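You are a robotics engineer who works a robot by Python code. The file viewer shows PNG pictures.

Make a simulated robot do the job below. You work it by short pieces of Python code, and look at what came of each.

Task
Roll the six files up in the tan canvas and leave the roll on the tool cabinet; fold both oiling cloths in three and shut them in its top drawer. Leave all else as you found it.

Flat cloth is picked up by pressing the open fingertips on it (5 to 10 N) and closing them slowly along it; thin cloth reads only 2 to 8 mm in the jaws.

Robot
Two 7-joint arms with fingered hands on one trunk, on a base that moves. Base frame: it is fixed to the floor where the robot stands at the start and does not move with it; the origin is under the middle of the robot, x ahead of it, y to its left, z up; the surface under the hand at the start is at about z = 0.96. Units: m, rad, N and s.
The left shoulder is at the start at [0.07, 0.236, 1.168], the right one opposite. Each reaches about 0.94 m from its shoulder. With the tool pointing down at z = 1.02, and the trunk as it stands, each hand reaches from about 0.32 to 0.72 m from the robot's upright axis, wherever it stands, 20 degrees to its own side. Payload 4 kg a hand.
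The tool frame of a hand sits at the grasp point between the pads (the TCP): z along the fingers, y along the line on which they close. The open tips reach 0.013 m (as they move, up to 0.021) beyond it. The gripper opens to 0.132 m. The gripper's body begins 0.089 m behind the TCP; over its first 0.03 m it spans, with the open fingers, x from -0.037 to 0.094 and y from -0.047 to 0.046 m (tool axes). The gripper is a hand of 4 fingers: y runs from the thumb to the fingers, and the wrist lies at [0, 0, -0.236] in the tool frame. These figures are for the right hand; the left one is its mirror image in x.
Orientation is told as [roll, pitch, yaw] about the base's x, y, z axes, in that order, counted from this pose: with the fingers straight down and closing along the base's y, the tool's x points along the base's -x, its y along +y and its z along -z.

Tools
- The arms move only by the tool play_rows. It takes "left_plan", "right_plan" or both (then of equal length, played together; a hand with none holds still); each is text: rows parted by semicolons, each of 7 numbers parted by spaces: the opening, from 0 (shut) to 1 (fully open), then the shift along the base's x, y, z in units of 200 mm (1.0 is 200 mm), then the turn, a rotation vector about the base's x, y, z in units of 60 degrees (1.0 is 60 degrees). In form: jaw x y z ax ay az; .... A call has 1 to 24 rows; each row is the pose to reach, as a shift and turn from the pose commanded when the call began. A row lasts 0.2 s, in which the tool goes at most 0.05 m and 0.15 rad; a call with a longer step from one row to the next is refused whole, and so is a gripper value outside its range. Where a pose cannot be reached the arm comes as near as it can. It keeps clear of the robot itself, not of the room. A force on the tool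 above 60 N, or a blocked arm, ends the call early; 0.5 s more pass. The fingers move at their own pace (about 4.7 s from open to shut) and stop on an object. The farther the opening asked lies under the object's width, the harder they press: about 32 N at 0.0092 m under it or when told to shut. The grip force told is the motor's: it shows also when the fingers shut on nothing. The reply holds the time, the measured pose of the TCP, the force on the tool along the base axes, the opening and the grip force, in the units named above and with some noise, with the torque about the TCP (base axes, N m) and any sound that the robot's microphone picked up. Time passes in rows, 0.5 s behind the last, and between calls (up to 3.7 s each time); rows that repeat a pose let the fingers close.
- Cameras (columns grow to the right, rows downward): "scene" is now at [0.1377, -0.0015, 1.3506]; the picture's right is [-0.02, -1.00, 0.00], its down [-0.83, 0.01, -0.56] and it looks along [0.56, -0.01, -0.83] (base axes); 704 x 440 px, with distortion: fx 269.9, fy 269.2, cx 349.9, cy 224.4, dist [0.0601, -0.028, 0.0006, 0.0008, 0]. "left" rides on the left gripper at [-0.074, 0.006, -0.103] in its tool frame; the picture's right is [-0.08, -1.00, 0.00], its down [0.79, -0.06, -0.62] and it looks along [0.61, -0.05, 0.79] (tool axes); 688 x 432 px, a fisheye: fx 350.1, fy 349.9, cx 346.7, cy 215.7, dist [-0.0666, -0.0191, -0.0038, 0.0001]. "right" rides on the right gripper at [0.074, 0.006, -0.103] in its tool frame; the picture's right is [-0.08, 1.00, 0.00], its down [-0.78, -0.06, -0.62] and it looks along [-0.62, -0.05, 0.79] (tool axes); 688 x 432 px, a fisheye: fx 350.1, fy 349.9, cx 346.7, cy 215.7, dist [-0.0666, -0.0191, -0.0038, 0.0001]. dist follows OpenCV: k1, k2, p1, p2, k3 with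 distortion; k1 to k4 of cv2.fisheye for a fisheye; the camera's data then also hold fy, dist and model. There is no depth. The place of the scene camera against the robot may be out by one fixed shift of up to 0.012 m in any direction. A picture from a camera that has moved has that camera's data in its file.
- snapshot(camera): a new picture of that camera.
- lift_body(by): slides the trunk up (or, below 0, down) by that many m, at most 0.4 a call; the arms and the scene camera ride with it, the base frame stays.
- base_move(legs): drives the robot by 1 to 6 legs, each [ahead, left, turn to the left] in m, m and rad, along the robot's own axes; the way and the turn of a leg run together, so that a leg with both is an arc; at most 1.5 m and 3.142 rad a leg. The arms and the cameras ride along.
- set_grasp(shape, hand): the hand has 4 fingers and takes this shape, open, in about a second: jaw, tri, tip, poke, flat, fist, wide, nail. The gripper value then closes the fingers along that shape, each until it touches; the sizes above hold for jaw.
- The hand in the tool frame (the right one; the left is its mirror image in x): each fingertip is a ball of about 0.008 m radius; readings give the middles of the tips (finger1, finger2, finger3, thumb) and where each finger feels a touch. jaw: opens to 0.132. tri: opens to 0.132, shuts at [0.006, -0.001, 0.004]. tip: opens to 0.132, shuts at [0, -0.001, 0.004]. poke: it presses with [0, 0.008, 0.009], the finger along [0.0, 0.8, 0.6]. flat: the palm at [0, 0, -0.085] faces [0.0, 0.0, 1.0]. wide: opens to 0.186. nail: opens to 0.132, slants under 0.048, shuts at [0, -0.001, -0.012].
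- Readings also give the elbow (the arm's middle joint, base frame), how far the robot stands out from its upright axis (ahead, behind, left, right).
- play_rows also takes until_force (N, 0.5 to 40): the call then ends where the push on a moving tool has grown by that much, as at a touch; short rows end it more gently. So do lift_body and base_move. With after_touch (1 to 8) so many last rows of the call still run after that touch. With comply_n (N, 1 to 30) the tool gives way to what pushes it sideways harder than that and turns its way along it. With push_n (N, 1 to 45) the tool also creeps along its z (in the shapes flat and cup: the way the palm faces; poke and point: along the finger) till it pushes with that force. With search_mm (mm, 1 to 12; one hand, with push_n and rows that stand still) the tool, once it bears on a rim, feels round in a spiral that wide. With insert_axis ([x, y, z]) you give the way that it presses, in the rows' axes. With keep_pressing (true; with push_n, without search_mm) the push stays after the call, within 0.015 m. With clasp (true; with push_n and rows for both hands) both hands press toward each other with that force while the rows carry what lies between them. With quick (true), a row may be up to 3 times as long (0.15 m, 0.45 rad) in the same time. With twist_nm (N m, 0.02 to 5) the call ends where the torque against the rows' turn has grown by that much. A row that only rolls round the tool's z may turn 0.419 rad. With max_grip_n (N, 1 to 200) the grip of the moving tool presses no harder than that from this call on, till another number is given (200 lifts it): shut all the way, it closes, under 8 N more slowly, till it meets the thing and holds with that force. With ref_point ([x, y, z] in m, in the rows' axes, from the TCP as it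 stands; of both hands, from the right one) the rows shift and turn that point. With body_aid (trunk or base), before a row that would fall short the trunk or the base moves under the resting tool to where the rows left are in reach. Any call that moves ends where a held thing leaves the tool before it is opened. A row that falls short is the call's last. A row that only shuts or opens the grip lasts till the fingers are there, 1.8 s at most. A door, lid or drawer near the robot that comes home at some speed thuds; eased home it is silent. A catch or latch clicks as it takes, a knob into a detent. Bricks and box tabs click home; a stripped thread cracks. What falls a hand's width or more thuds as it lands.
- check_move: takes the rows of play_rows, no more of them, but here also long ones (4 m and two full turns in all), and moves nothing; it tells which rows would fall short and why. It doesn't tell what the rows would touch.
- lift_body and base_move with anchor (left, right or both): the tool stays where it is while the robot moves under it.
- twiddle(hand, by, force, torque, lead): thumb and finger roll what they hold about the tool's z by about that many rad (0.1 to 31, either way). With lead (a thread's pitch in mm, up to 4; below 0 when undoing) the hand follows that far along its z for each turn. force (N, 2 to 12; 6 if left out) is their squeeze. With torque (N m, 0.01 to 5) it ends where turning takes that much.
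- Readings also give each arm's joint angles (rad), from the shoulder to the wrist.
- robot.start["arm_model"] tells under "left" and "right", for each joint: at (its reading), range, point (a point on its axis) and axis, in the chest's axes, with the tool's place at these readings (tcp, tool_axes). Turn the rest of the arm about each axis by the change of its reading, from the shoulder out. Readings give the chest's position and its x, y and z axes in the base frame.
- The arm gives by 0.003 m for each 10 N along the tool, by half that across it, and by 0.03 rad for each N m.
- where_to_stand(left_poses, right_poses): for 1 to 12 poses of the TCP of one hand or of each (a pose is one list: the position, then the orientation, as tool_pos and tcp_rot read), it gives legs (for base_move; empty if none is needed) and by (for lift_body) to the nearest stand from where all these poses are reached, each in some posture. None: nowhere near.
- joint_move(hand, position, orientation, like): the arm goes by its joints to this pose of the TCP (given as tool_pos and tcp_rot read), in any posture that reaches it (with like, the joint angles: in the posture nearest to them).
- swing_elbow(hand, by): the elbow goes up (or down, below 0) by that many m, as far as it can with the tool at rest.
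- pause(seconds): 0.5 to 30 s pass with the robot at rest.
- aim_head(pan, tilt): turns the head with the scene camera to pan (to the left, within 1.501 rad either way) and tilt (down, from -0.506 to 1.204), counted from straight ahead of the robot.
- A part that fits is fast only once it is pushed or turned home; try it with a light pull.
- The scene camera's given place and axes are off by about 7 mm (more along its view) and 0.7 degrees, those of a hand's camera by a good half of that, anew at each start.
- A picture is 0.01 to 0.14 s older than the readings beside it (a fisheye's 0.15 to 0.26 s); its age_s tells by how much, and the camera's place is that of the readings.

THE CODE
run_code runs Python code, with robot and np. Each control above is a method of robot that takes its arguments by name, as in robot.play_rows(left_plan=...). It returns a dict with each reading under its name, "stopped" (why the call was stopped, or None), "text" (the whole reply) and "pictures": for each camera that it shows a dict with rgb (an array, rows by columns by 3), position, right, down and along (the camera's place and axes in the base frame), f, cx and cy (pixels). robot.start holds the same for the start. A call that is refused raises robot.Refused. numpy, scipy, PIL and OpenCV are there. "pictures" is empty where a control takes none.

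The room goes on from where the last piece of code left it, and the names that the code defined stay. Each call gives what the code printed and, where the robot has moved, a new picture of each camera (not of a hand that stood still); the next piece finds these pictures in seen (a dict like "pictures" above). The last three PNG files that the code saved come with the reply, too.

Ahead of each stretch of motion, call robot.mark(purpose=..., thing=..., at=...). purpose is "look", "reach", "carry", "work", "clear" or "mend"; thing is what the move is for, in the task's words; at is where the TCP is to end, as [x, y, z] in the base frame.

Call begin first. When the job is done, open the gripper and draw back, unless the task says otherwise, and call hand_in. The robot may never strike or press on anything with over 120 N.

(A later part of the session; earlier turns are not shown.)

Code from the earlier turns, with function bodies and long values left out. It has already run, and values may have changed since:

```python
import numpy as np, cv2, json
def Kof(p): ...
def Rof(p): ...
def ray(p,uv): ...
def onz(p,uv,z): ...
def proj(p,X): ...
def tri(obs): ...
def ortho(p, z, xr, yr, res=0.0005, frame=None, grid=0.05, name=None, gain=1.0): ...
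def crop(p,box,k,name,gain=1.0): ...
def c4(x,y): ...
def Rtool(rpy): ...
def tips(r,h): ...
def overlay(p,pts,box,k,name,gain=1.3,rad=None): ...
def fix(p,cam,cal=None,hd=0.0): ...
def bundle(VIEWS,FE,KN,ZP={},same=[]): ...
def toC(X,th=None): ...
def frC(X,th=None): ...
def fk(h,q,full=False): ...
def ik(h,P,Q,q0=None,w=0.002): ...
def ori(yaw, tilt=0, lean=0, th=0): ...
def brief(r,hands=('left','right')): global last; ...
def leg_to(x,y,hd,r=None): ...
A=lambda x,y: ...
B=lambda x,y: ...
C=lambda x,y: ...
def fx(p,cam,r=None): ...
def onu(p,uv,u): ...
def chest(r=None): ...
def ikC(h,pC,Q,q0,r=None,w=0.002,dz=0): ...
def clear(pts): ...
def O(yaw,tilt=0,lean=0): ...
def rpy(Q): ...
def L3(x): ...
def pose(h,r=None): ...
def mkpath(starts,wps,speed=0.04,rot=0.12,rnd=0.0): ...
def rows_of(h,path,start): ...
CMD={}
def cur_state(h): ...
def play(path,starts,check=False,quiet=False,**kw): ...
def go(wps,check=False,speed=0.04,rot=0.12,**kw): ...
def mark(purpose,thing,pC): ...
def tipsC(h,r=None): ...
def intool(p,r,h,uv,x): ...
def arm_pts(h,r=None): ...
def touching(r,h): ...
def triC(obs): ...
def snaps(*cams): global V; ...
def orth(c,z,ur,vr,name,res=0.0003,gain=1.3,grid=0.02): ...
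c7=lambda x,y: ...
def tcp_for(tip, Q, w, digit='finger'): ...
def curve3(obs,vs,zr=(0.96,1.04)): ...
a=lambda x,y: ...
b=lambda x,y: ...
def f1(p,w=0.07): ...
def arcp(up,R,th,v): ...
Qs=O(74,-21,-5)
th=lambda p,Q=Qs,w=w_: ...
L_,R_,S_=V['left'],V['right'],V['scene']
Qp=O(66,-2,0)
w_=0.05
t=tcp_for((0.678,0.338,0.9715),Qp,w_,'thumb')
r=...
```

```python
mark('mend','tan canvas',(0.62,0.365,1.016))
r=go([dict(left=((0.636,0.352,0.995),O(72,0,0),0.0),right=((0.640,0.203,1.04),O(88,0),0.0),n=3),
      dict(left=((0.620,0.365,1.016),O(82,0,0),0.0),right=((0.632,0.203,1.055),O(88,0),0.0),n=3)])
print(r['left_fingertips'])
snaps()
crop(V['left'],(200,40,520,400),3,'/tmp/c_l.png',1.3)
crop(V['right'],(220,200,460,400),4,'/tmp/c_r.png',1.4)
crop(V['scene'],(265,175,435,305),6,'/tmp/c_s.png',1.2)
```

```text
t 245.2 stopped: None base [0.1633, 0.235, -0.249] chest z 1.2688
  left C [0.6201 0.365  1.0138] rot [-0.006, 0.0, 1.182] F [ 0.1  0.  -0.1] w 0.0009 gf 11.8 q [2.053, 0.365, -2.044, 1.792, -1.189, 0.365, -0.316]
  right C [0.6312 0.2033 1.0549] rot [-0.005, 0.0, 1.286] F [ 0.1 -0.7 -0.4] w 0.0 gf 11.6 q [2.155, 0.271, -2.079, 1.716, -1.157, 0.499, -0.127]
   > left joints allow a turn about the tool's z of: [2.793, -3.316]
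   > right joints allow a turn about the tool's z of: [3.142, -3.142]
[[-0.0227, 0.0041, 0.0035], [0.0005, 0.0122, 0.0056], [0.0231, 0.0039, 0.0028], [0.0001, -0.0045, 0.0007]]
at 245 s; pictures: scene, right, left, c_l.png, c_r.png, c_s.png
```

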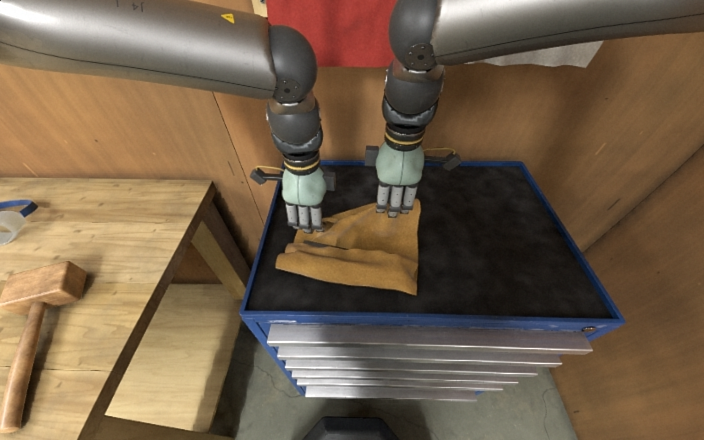

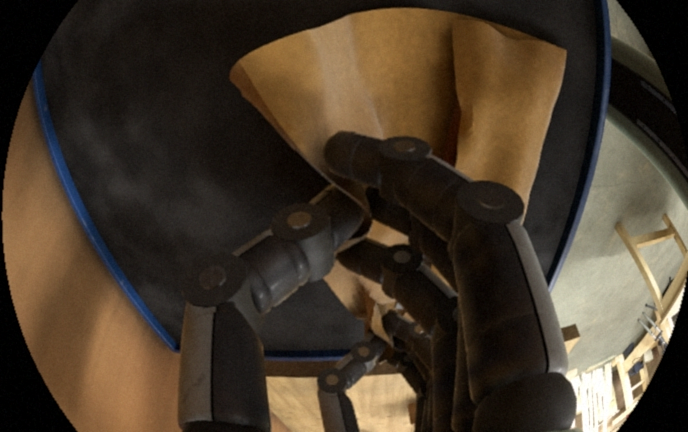

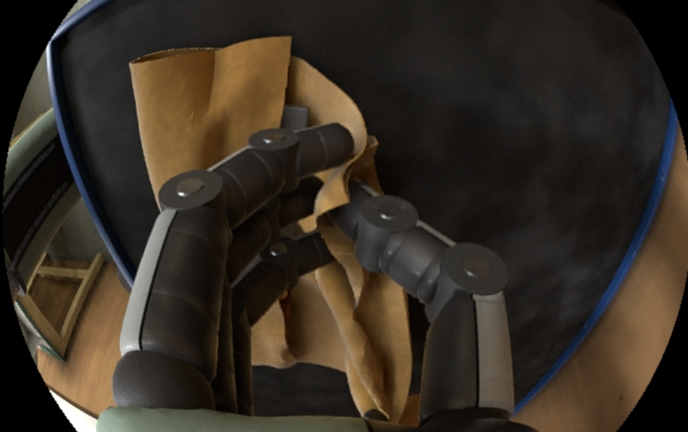

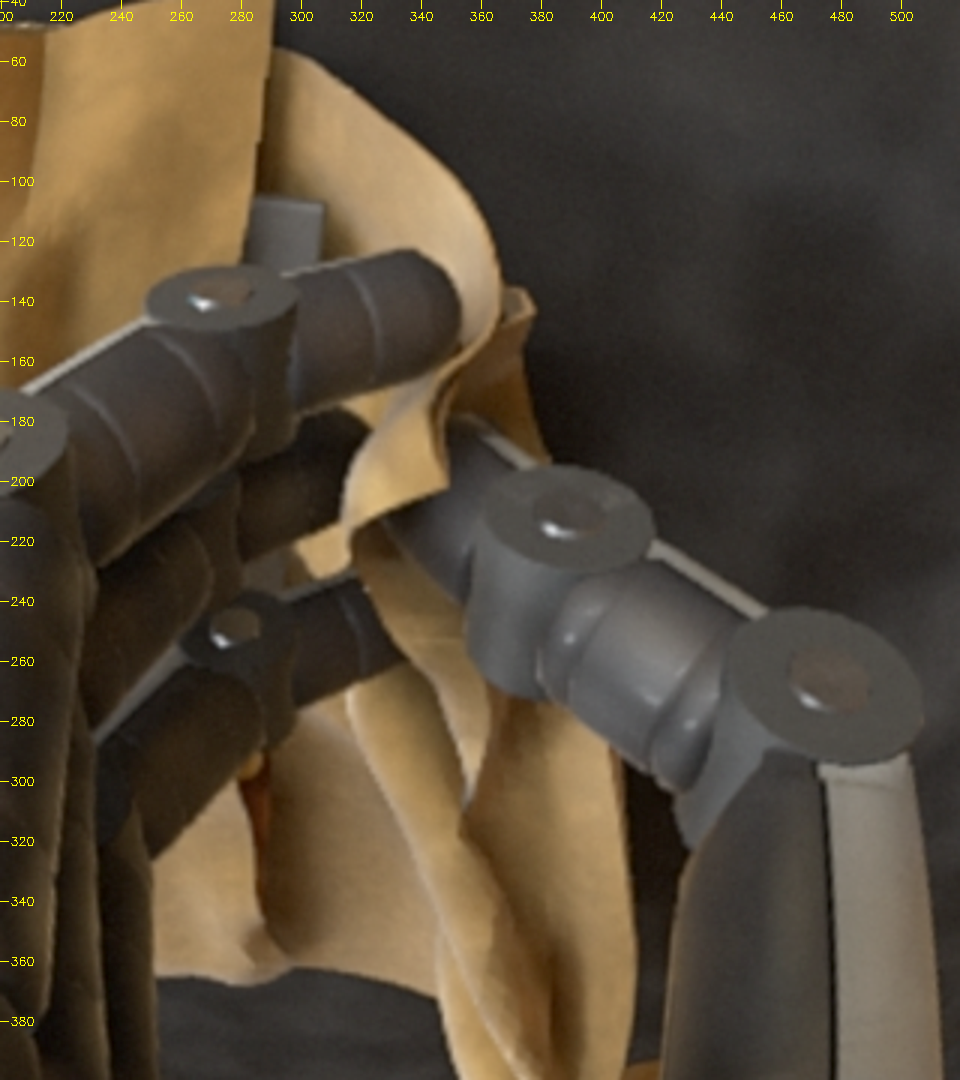

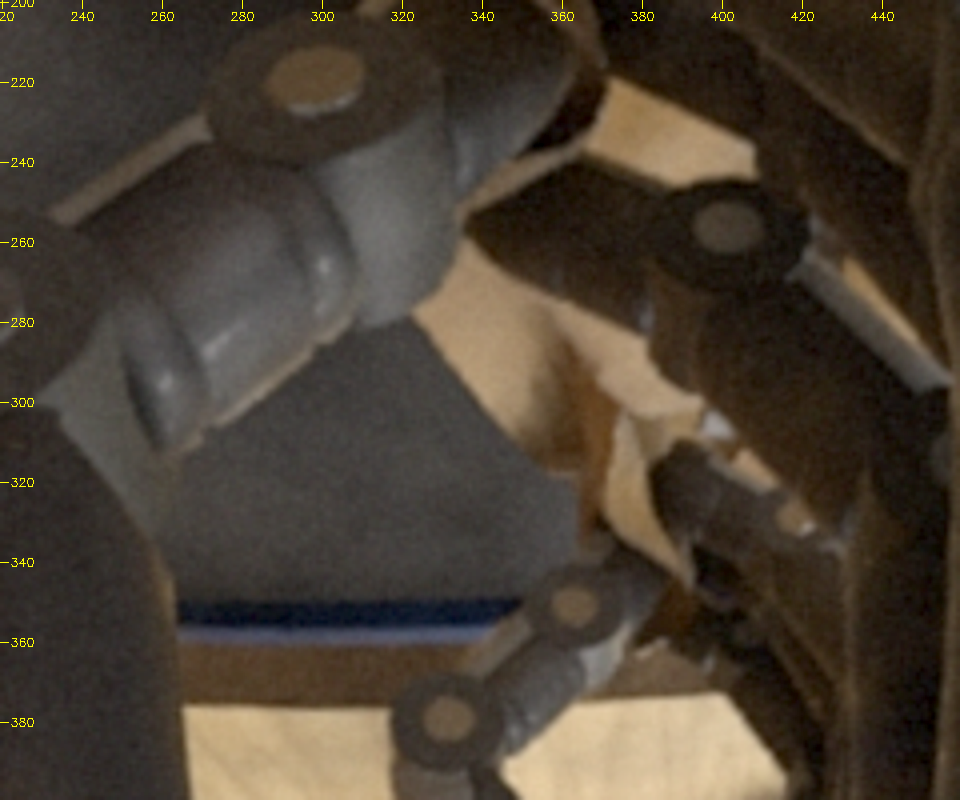

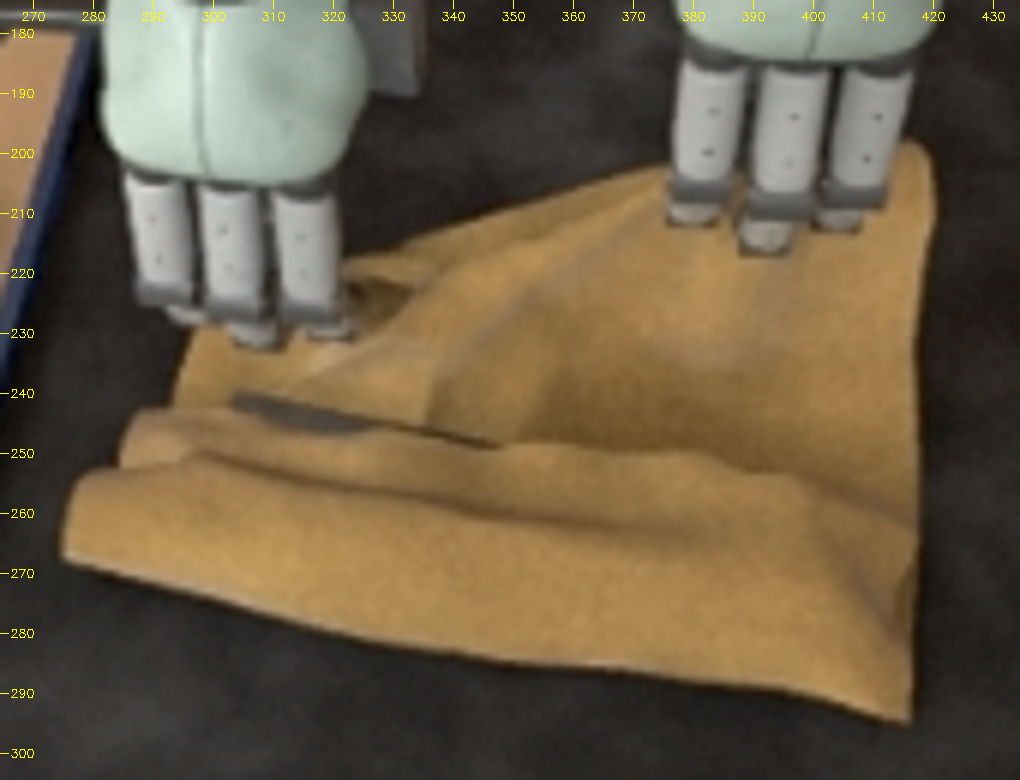

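```python
mark('work','tan canvas',(0.48,0.2,1.01))
Rr=[(0.603,1.078),(0.568,1.084),(0.528,1.068),(0.498,1.04),(0.481,1.01)]
Ll=[(0.608,1.02),(0.592,1.021),(0.577,1.019),(0.563,1.016),(0.551,1.014)]
w=[dict(right=((a[0],0.203,a[1]),O(89,2*i),0.0),left=((b[0],0.367+0.002*i,b[1]),O(84+1.5*i,2*i),0.0),n=3) for i,(a,b) in enumerate(zip(Rr,Ll))]
r=go(w)
print(r['left_fingertips'],r['right_fingertips'])
snaps()
crop(V['left'],(200,0,520,400),3,'/tmp/c_l.png',1.3)
crop(V['right'],(140,0,460,400),3,'/tmp/c_r.png',1.4)
crop(V['scene'],(265,195,435,325),6,'/tmp/c_s.png',1.2)
```

```text
t 248.6 stopped: None base [0.1633, 0.235, -0.249] chest z 1.2676
  left C [0.5506 0.3757 1.0118] rot [-0.143, -0.003, 1.319] F [-0.3 -1.9  0.1] w 0.0 gf 12.2 q [2.091, 0.471, -1.983, 2.183, -1.194, 0.14, 0.096]
  right C [0.4801 0.2034 1.0106] rot [-0.14, -0.002, 1.299] F [1.5 1.4 0.3] w 0.0 gf 12.1 q [2.159, 0.337, -1.958, 2.356, -1.115, 0.14, 0.422]
   > left joints allow a turn about the tool's z of: [3.142, -2.967]
   > right joints allow a turn about the tool's z of: [2.618, -3.491]
[[-0.0237, 0.0029, 0.0018], [-0.0004, 0.0132, 0.006], [0.0229, 0.0052, 0.004], [-0.0002, -0.004, 0.0018]] [[0.023, -0.0005, 0.0028], [-0.0003, 0.0116, 0.0059], [-0.0228, 0.0, 0.0028], [0.0, -0.0051, 0.0023]]
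at 249 s; pictures: scene, right, left, c_l.png, c_r.png, c_s.png
```

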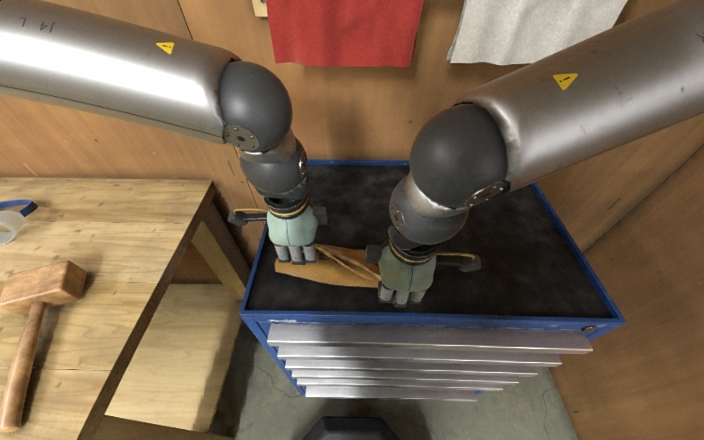

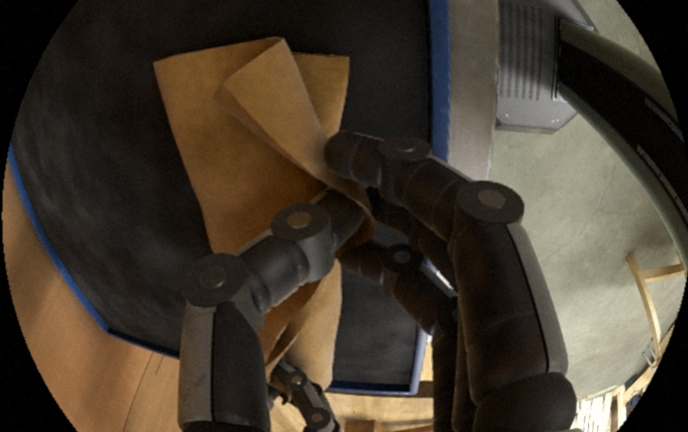

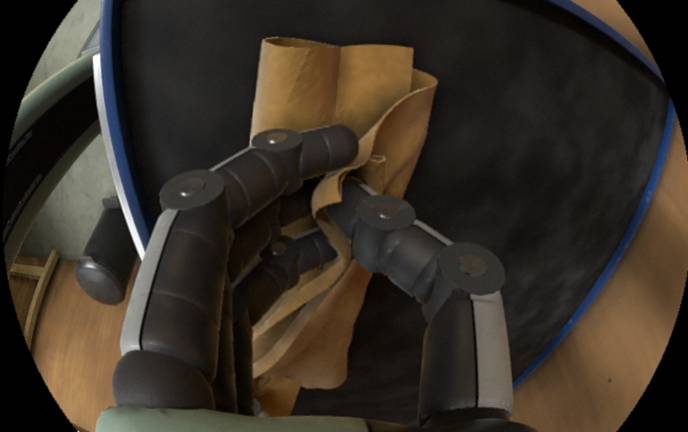

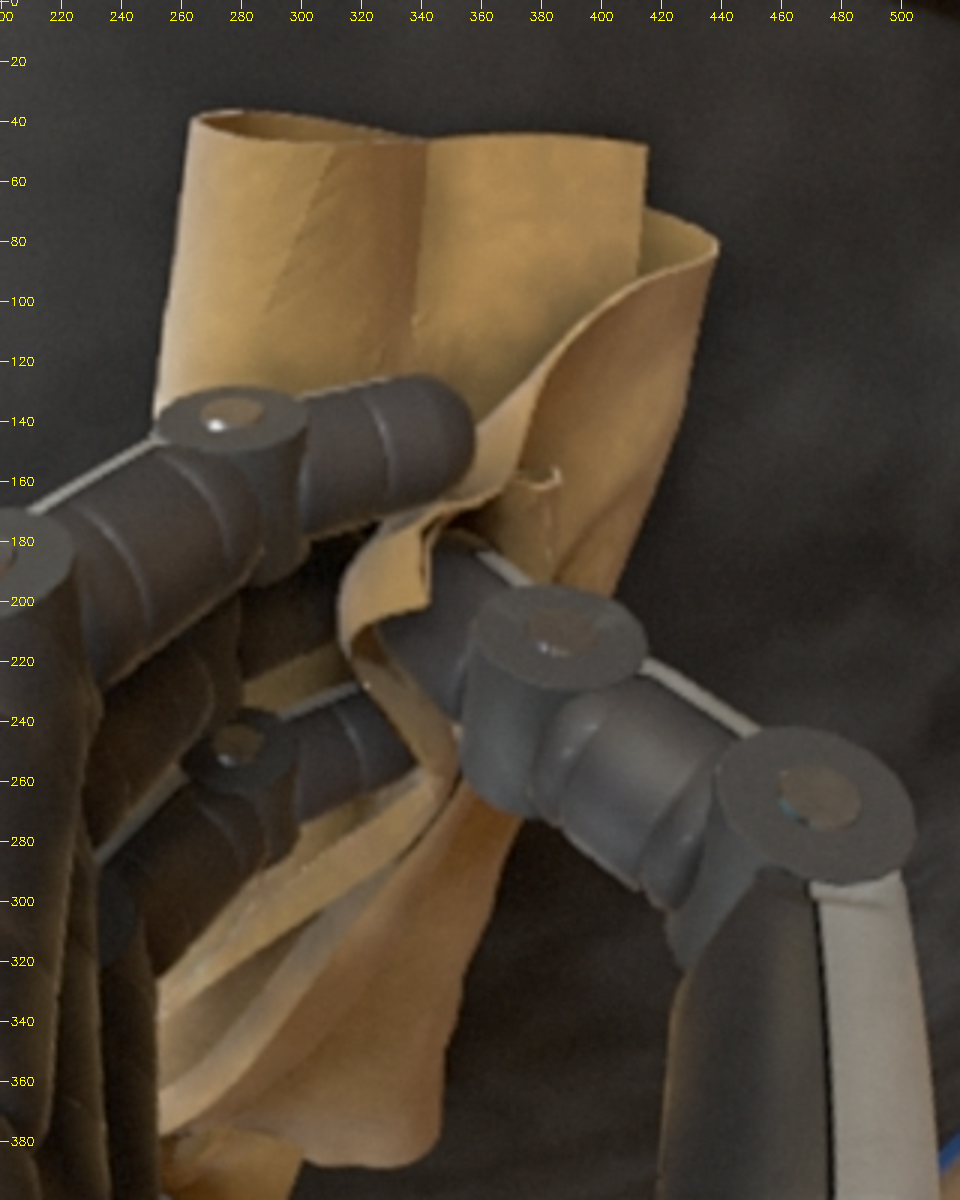

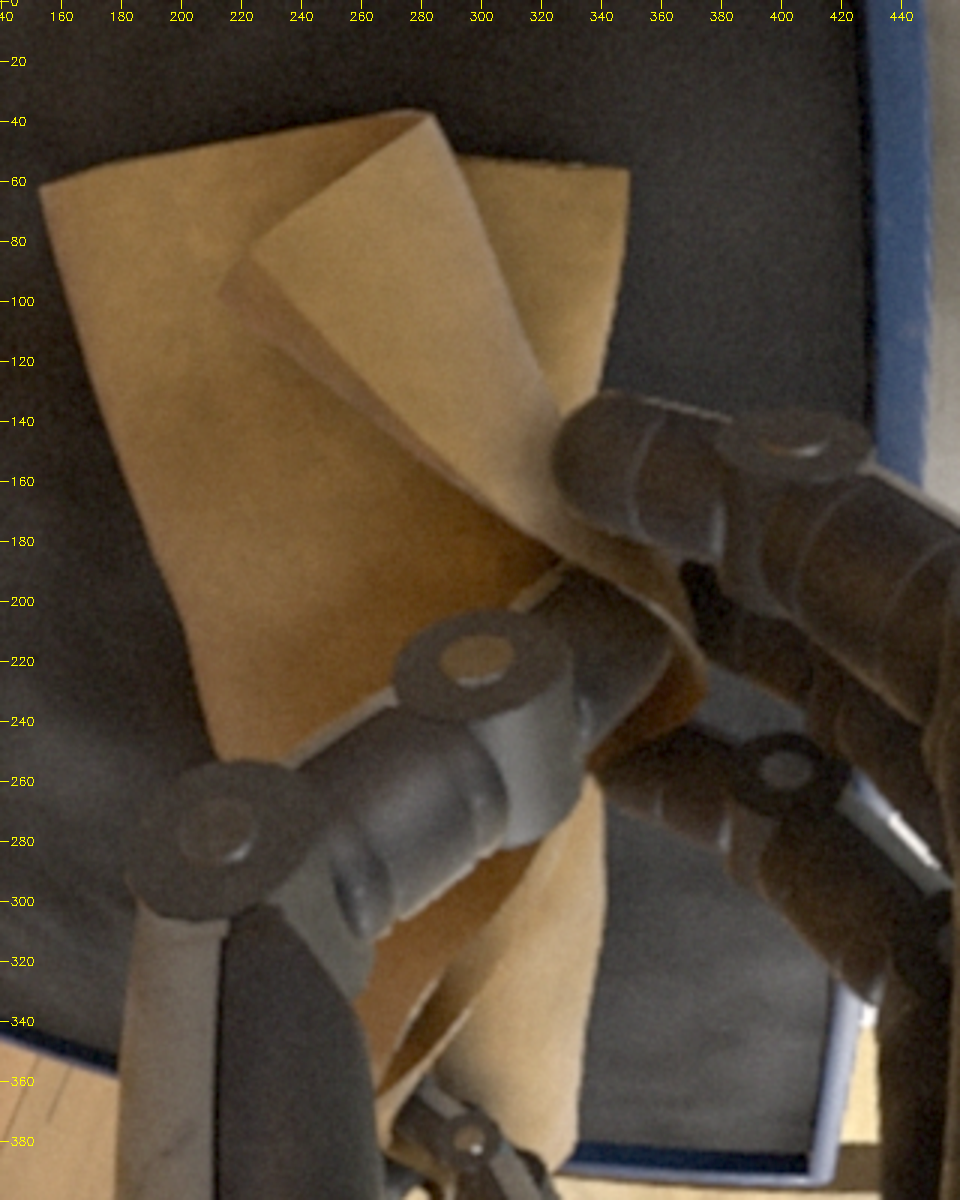

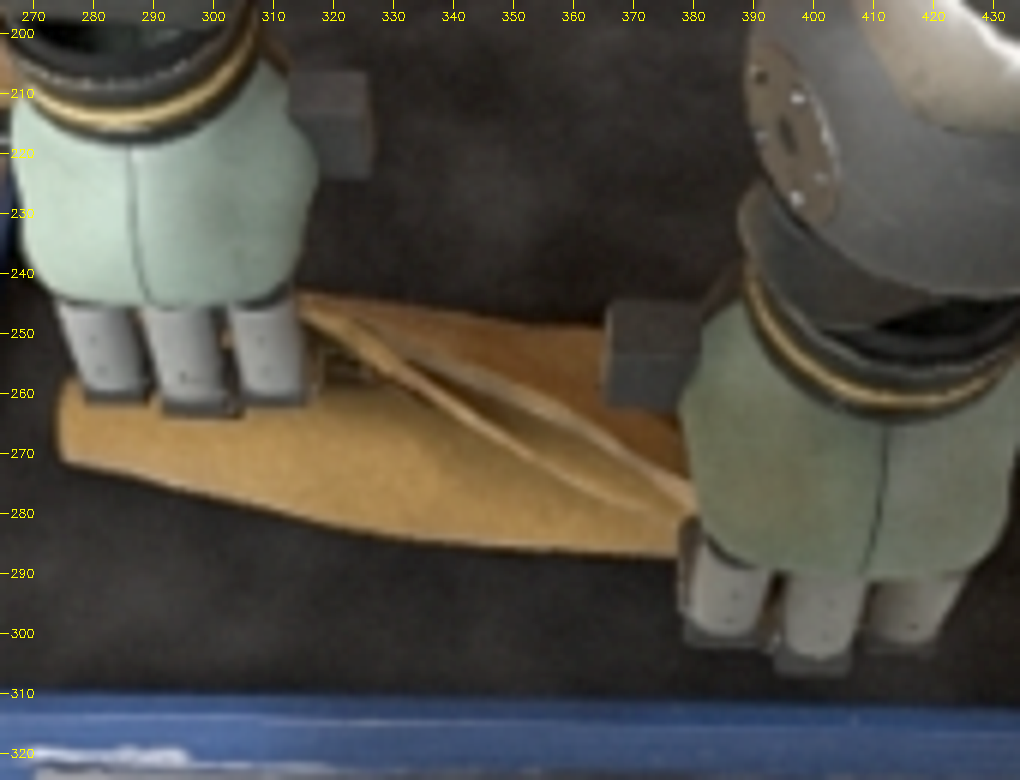

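```python
mark('mend','tan canvas',(0.545,0.378,1.035))
Q=O(90,4)
r=go([dict(left=((0.543,0.3755,1.012),Q,0.02),n=4),
      dict(left=((0.535,0.376,1.015),Q,0.036),n=3),
      dict(left=((0.54,0.378,1.04),O(90,0),0.055),n=4)])
snaps()
crop(V['left'],(200,0,520,400),3,'/tmp/c_l.png',1.3)
crop(V['right'],(200,230,400,430),5,'/tmp/c_r.png',1.4)
crop(V['scene'],(265,195,435,325),6,'/tmp/c_s.png',1.2)
```

```text
t 251.4 stopped: None base [0.1633, 0.235, -0.249] chest z 1.2676
  left C [0.5398 0.3781 1.0376] rot [-0.004, 0.0, 1.321] F [ 0.3  0.1 -0.1] w 0.0446 gf 0.1 q [2.117, 0.489, -1.946, 2.107, -1.236, 0.351, 0.017]
   > left joints allow a turn about the tool's z of: [3.142, -2.967]
at 251 s; pictures: scene, left, c_l.png, c_r.png, c_s.png
```

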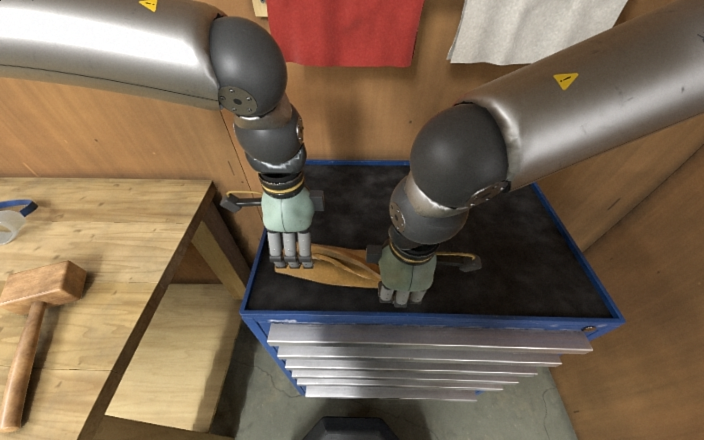

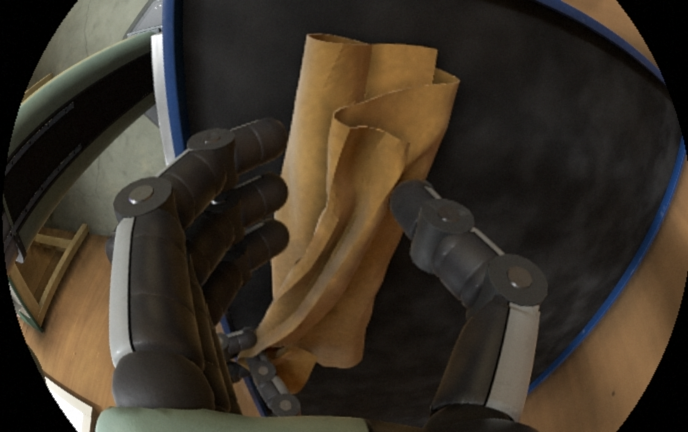

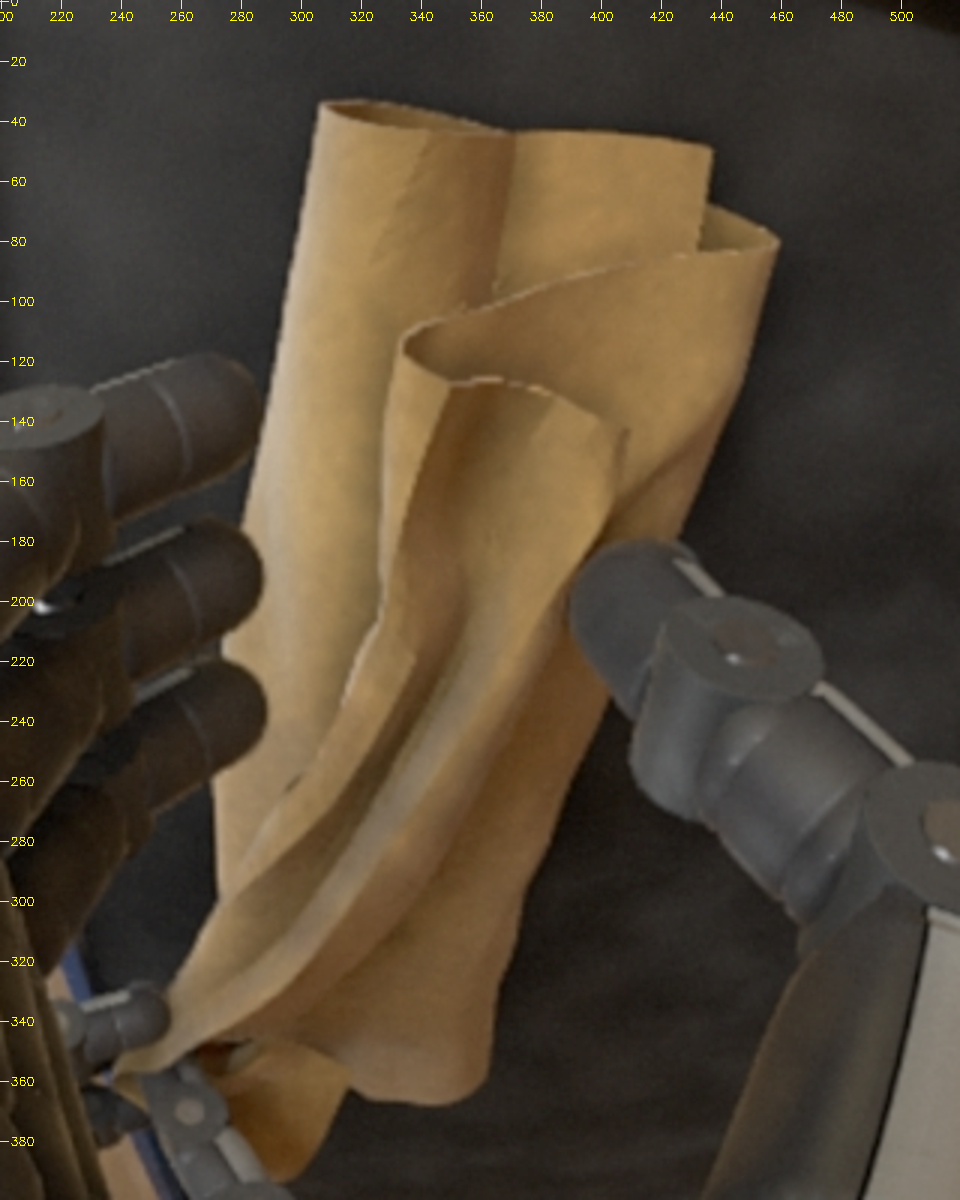

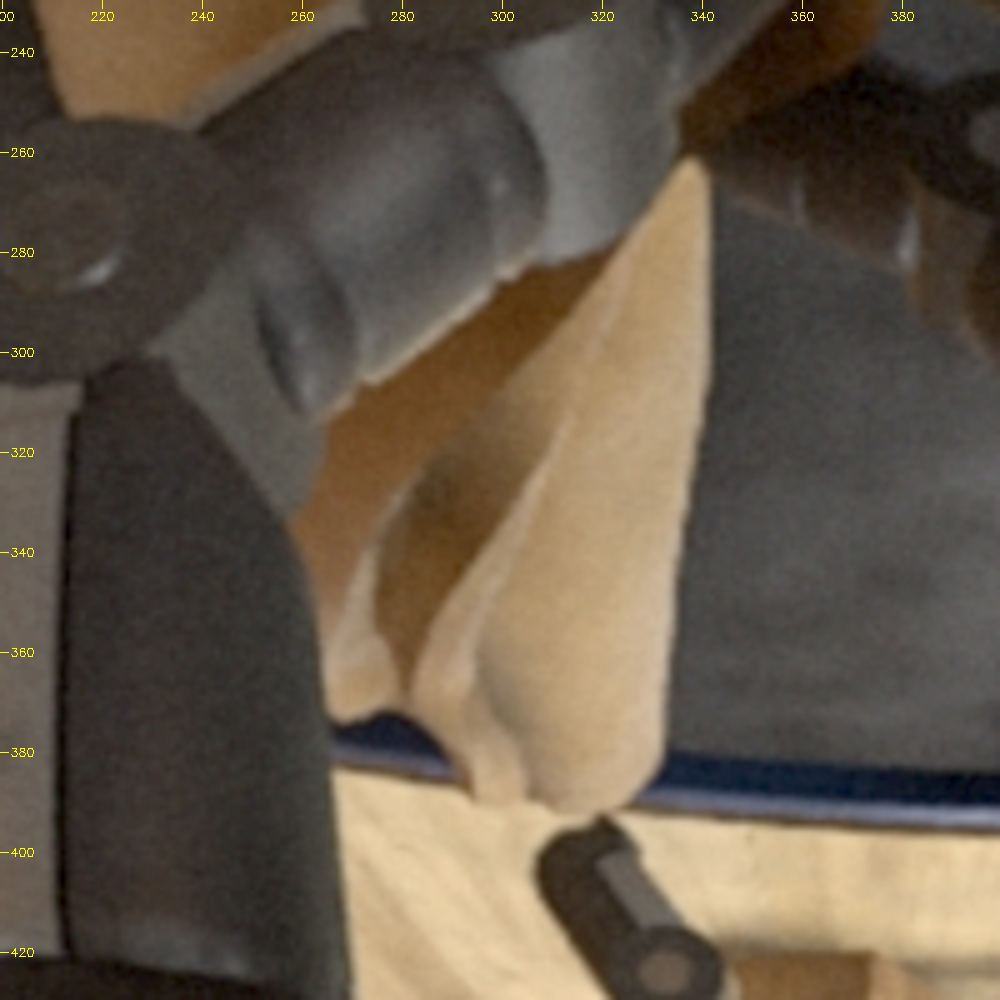

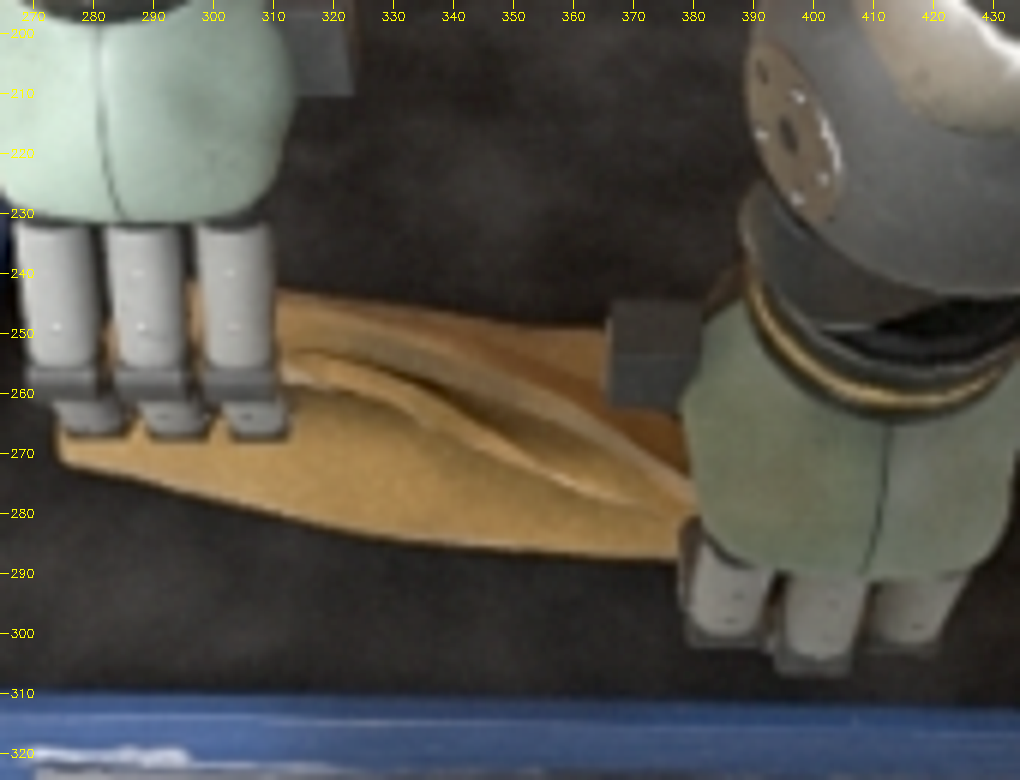

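```python
L_,R_,S_=V['left'],V['right'],V['scene']
print('far fold corner',triC([(L_,(407,143)),(R_,(266,373))]))
print('top mid',triC([(L_,(380,129)),(R_,(279,372))]))
print('crease',triC([(L_,(350,128)),(R_,(295,389))]))
print('near fold',triC([(L_,(335,113)),(R_,(304,389))]))
print('inner near fold',triC([(L_,(307,35)),(R_,(332,380)),(S_,(274.5,271.5))]))
far_L=[(395,140),(385,175),(368,205),(348,240),(325,275),(300,305),(275,330)]
far_S=[(311,247),(325,249),(340,254),(355,261),(368,269),(378,276)]
far_R=[(270,368),(272,345),(280,328),(295,310),(315,288)]
print(curve3([(S_,far_S),(L_,far_L),(R_,far_R)],np.arange(0.25,0.385,0.02),(0.97,1.04)).round(3))
near_L=[(348,128),(340,160),(333,195),(335,218),(315,255),(295,280),(275,305)]
near_S=[(312,254),(322,254),(333,259),(345,268),(357,275),(367,278)]
near_R=[(295,388),(285,368),(290,348),(303,328),(313,310),(325,282)]
print(curve3([(S_,near_S),(L_,near_L),(R_,near_R)],np.arange(0.25,0.385,0.02),(0.97,1.04)).round(3))
orth('left',1.0,(0.47,0.63),(0.26,0.45),'/tmp/o_l.png',res=0.00025)
```

```text
far fold corner (array([0.5697, 0.3865, 0.9989]), [0.0002, 0.0002])
top mid (array([0.5584, 0.3898, 0.9942]), [0.0011, 0.0011])
crease (array([0.5432, 0.3947, 1.0067]), [0.0004, 0.0004])
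near fold (array([0.5367, 0.3998, 1.0035]), [0.0007, 0.0007])
inner near fold (array([0.5206, 0.4307, 0.9782]), [0.0005, 0.0005, 0.0004])
[[0.25  0.506 1.019 0.    2.   ]
 [0.27  0.517 1.019 0.009 3.   ]
 [0.29  0.528 1.019 0.009 3.   ]
 [0.31  0.523 1.04  0.006 2.   ]
 [0.33  0.532 1.04  0.003 2.   ]
 [0.35  0.545 1.028 0.    2.   ]
 [0.37  0.559 1.01  0.    2.   ]]
[[0.25  0.501 0.993 0.    2.   ]
 [0.27  0.518 0.976 0.    2.   ]
 [0.29  0.515 1.005 0.001 3.   ]
 [0.31  0.525 1.011 0.004 3.   ]
 [0.33  0.52  1.04  0.001 2.   ]
 [0.35  0.54  1.01  0.003 3.   ]
 [0.37  0.538 1.012 0.    2.   ]]
at 251 s; pictures: o_l.png
```

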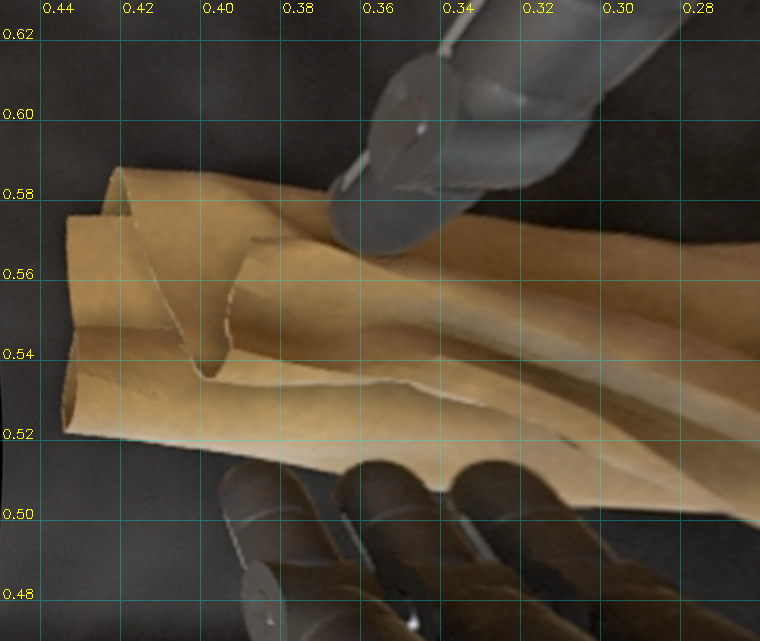

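```python
Q=O(73,-4); w_=0.022
t=tcp_for((0.544,0.357,0.998),Q,w_,'finger'); print(t)
mark('mend','tan canvas',t)
r=go([dict(left=(t+[0,0,0.02],Q,w_),n=5),dict(left=(t,Q,w_),n=3)],quiet=True)
print(toC(r['left_ft_force']).round(1),tipsC('left'))
t2=tcp_for((0.547,0.356,0.997),Q,0.0,'finger')
r=go([dict(left=(None,None,None),n=2),dict(left=(t2,Q,0.0),n=6),dict(left=(None,None,None),n=4)],push_n=2.5,max_grip_n=12)
CMD.pop('left',None)
print(tipsC('left'),r['left_fingertips'])
snaps()
crop(V['left'],(200,0,520,400),3,'/tmp/c_l.png',1.3)
crop(V['right'],(200,230,400,430),5,'/tmp/c_r.png',1.4)
```

```text
[0.5625 0.3514 1.0017]
[-0.2  0.5  7.5] [[0.5502 0.379  0.9986]
 [0.5427 0.3576 0.9991]
 [0.5372 0.3347 1.0005]
 [0.58   0.3467 0.9983]]
t 256.4 stopped: None base [0.1633, 0.235, -0.249] chest z 1.2674
  left C [0.5545 0.3538 0.9984] rot [0.064, 0.019, 1.028] F [ 1.  -0.4  2.6] w 0.0015 gf 11.7 q [2.04, 0.379, -2.014, 1.962, -1.171, 0.37, -0.318]
   > left_mean force: [0.57, -0.48, 1.54]
   > right_mean force: [0.3, -0.26, 0.18]
   > left joints allow a turn about the tool's z of: [2.793, -3.316]
[[0.5579 0.3768 0.9954]
 [0.5425 0.357  0.9946]
 [0.5439 0.333  0.9958]
 [0.5593 0.3518 0.9971]] [[-0.023, 0.0032, 0.0028], [0.0003, 0.0121, 0.0046], [0.0229, 0.0039, 0.0033], [0.0005, -0.0053, 0.001]]
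at 257 s; pictures: scene, left, c_l.png, c_r.png
```

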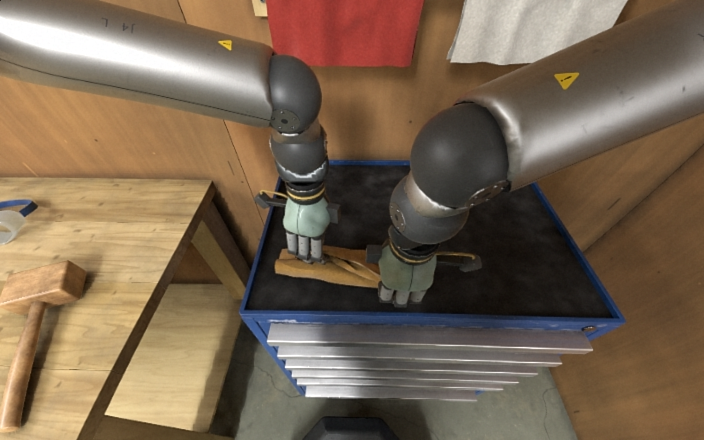

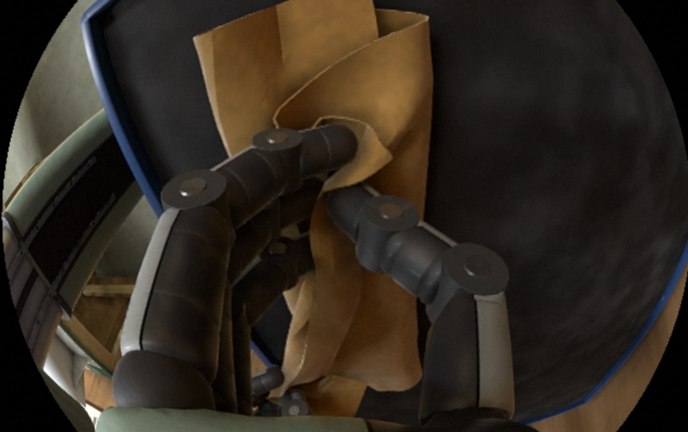

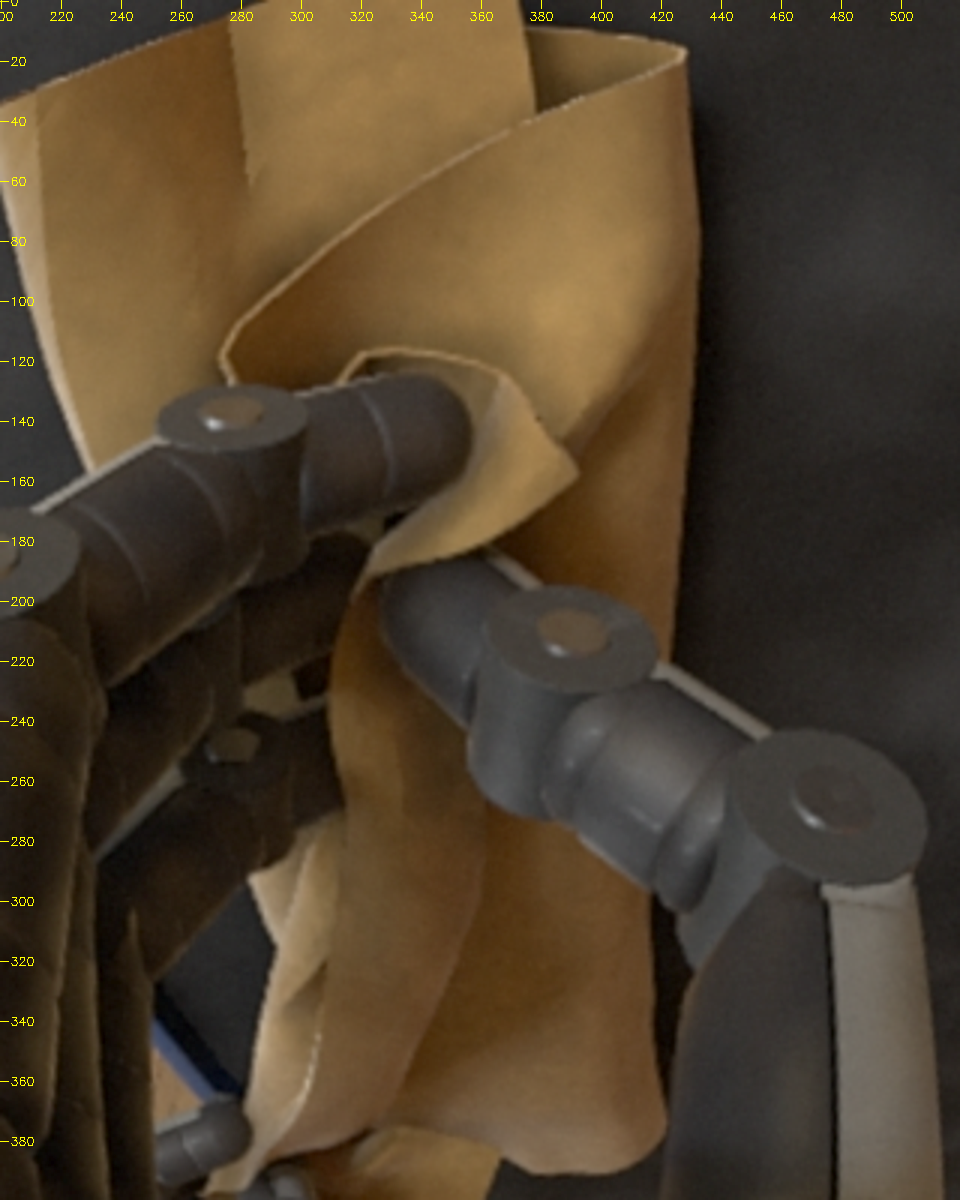

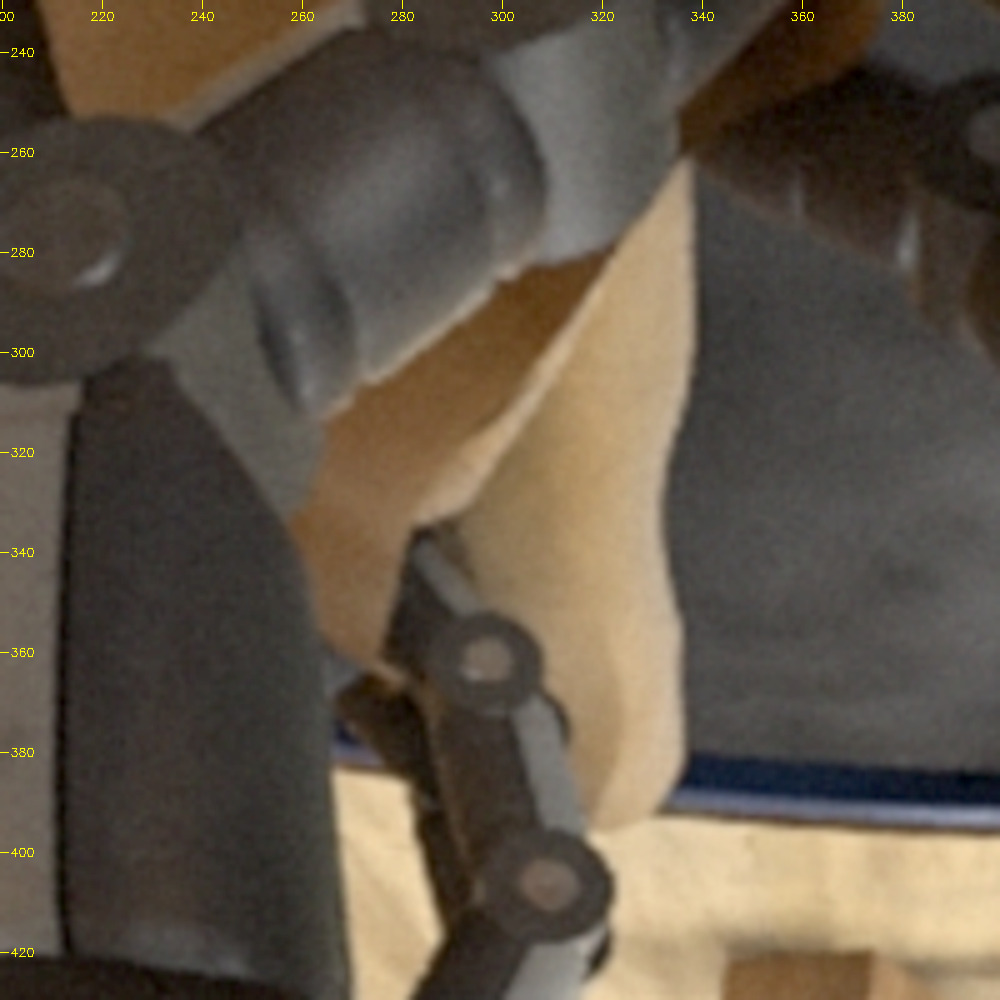

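```python
mark('work','tan canvas',(0.502,0.376,1.006))
r=go([dict(left=((0.548,0.358,1.016),O(78,0),0.0),n=2),
      dict(left=((0.522,0.370,1.018),O(85,4),0.0),right=((0.479,0.200,1.008),O(88,8),0.0),n=3),
      dict(left=((0.500,0.376,1.006),O(88,8),0.0),right=((0.477,0.198,0.998),O(88,8),0.0),n=3)])
print(r['left_fingertips'],r['right_fingertips'])
snaps()
crop(V['left'],(240,0,560,400),3,'/tmp/c_l.png',1.3)
crop(V['right'],(120,0,440,400),3,'/tmp/c_r.png',1.4)
crop(V['scene'],(255,215,435,325),6,'/tmp/c_s.png',1.2)
```

```text
t 258.6 stopped: None base [0.1633, 0.235, -0.249] chest z 1.2674
  left C [0.4998 0.3763 1.0049] rot [-0.138, -0.003, 1.283] F [ 0.1 -3.   0.1] w 0.0 gf 11.5 q [2.084, 0.483, -1.943, 2.347, -1.204, 0.103, 0.211]
  right C [0.4762 0.1991 0.9988] rot [-0.14, -0.004, 1.292] F [1.  2.8 0.6] w 0.0 gf 12.1 q [2.135, 0.339, -1.976, 2.37, -1.114, 0.101, 0.435]
   > left joints allow a turn about the tool's z of: [3.142, -2.793]
   > right joints allow a turn about the tool's z of: [2.618, -3.491]
[[-0.0229, 0.001, 0.0033], [-0.0002, 0.0127, 0.0072], [0.0232, 0.0028, 0.0038], [-0.0008, -0.0042, 0.0022]] [[0.023, -0.0005, 0.0028], [-0.0003, 0.0116, 0.0059], [-0.0223, 0.0013, 0.003], [-0.0006, -0.0048, 0.0017]]
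at 259 s; pictures: scene, right, left, c_l.png, c_r.png, c_s.png
```

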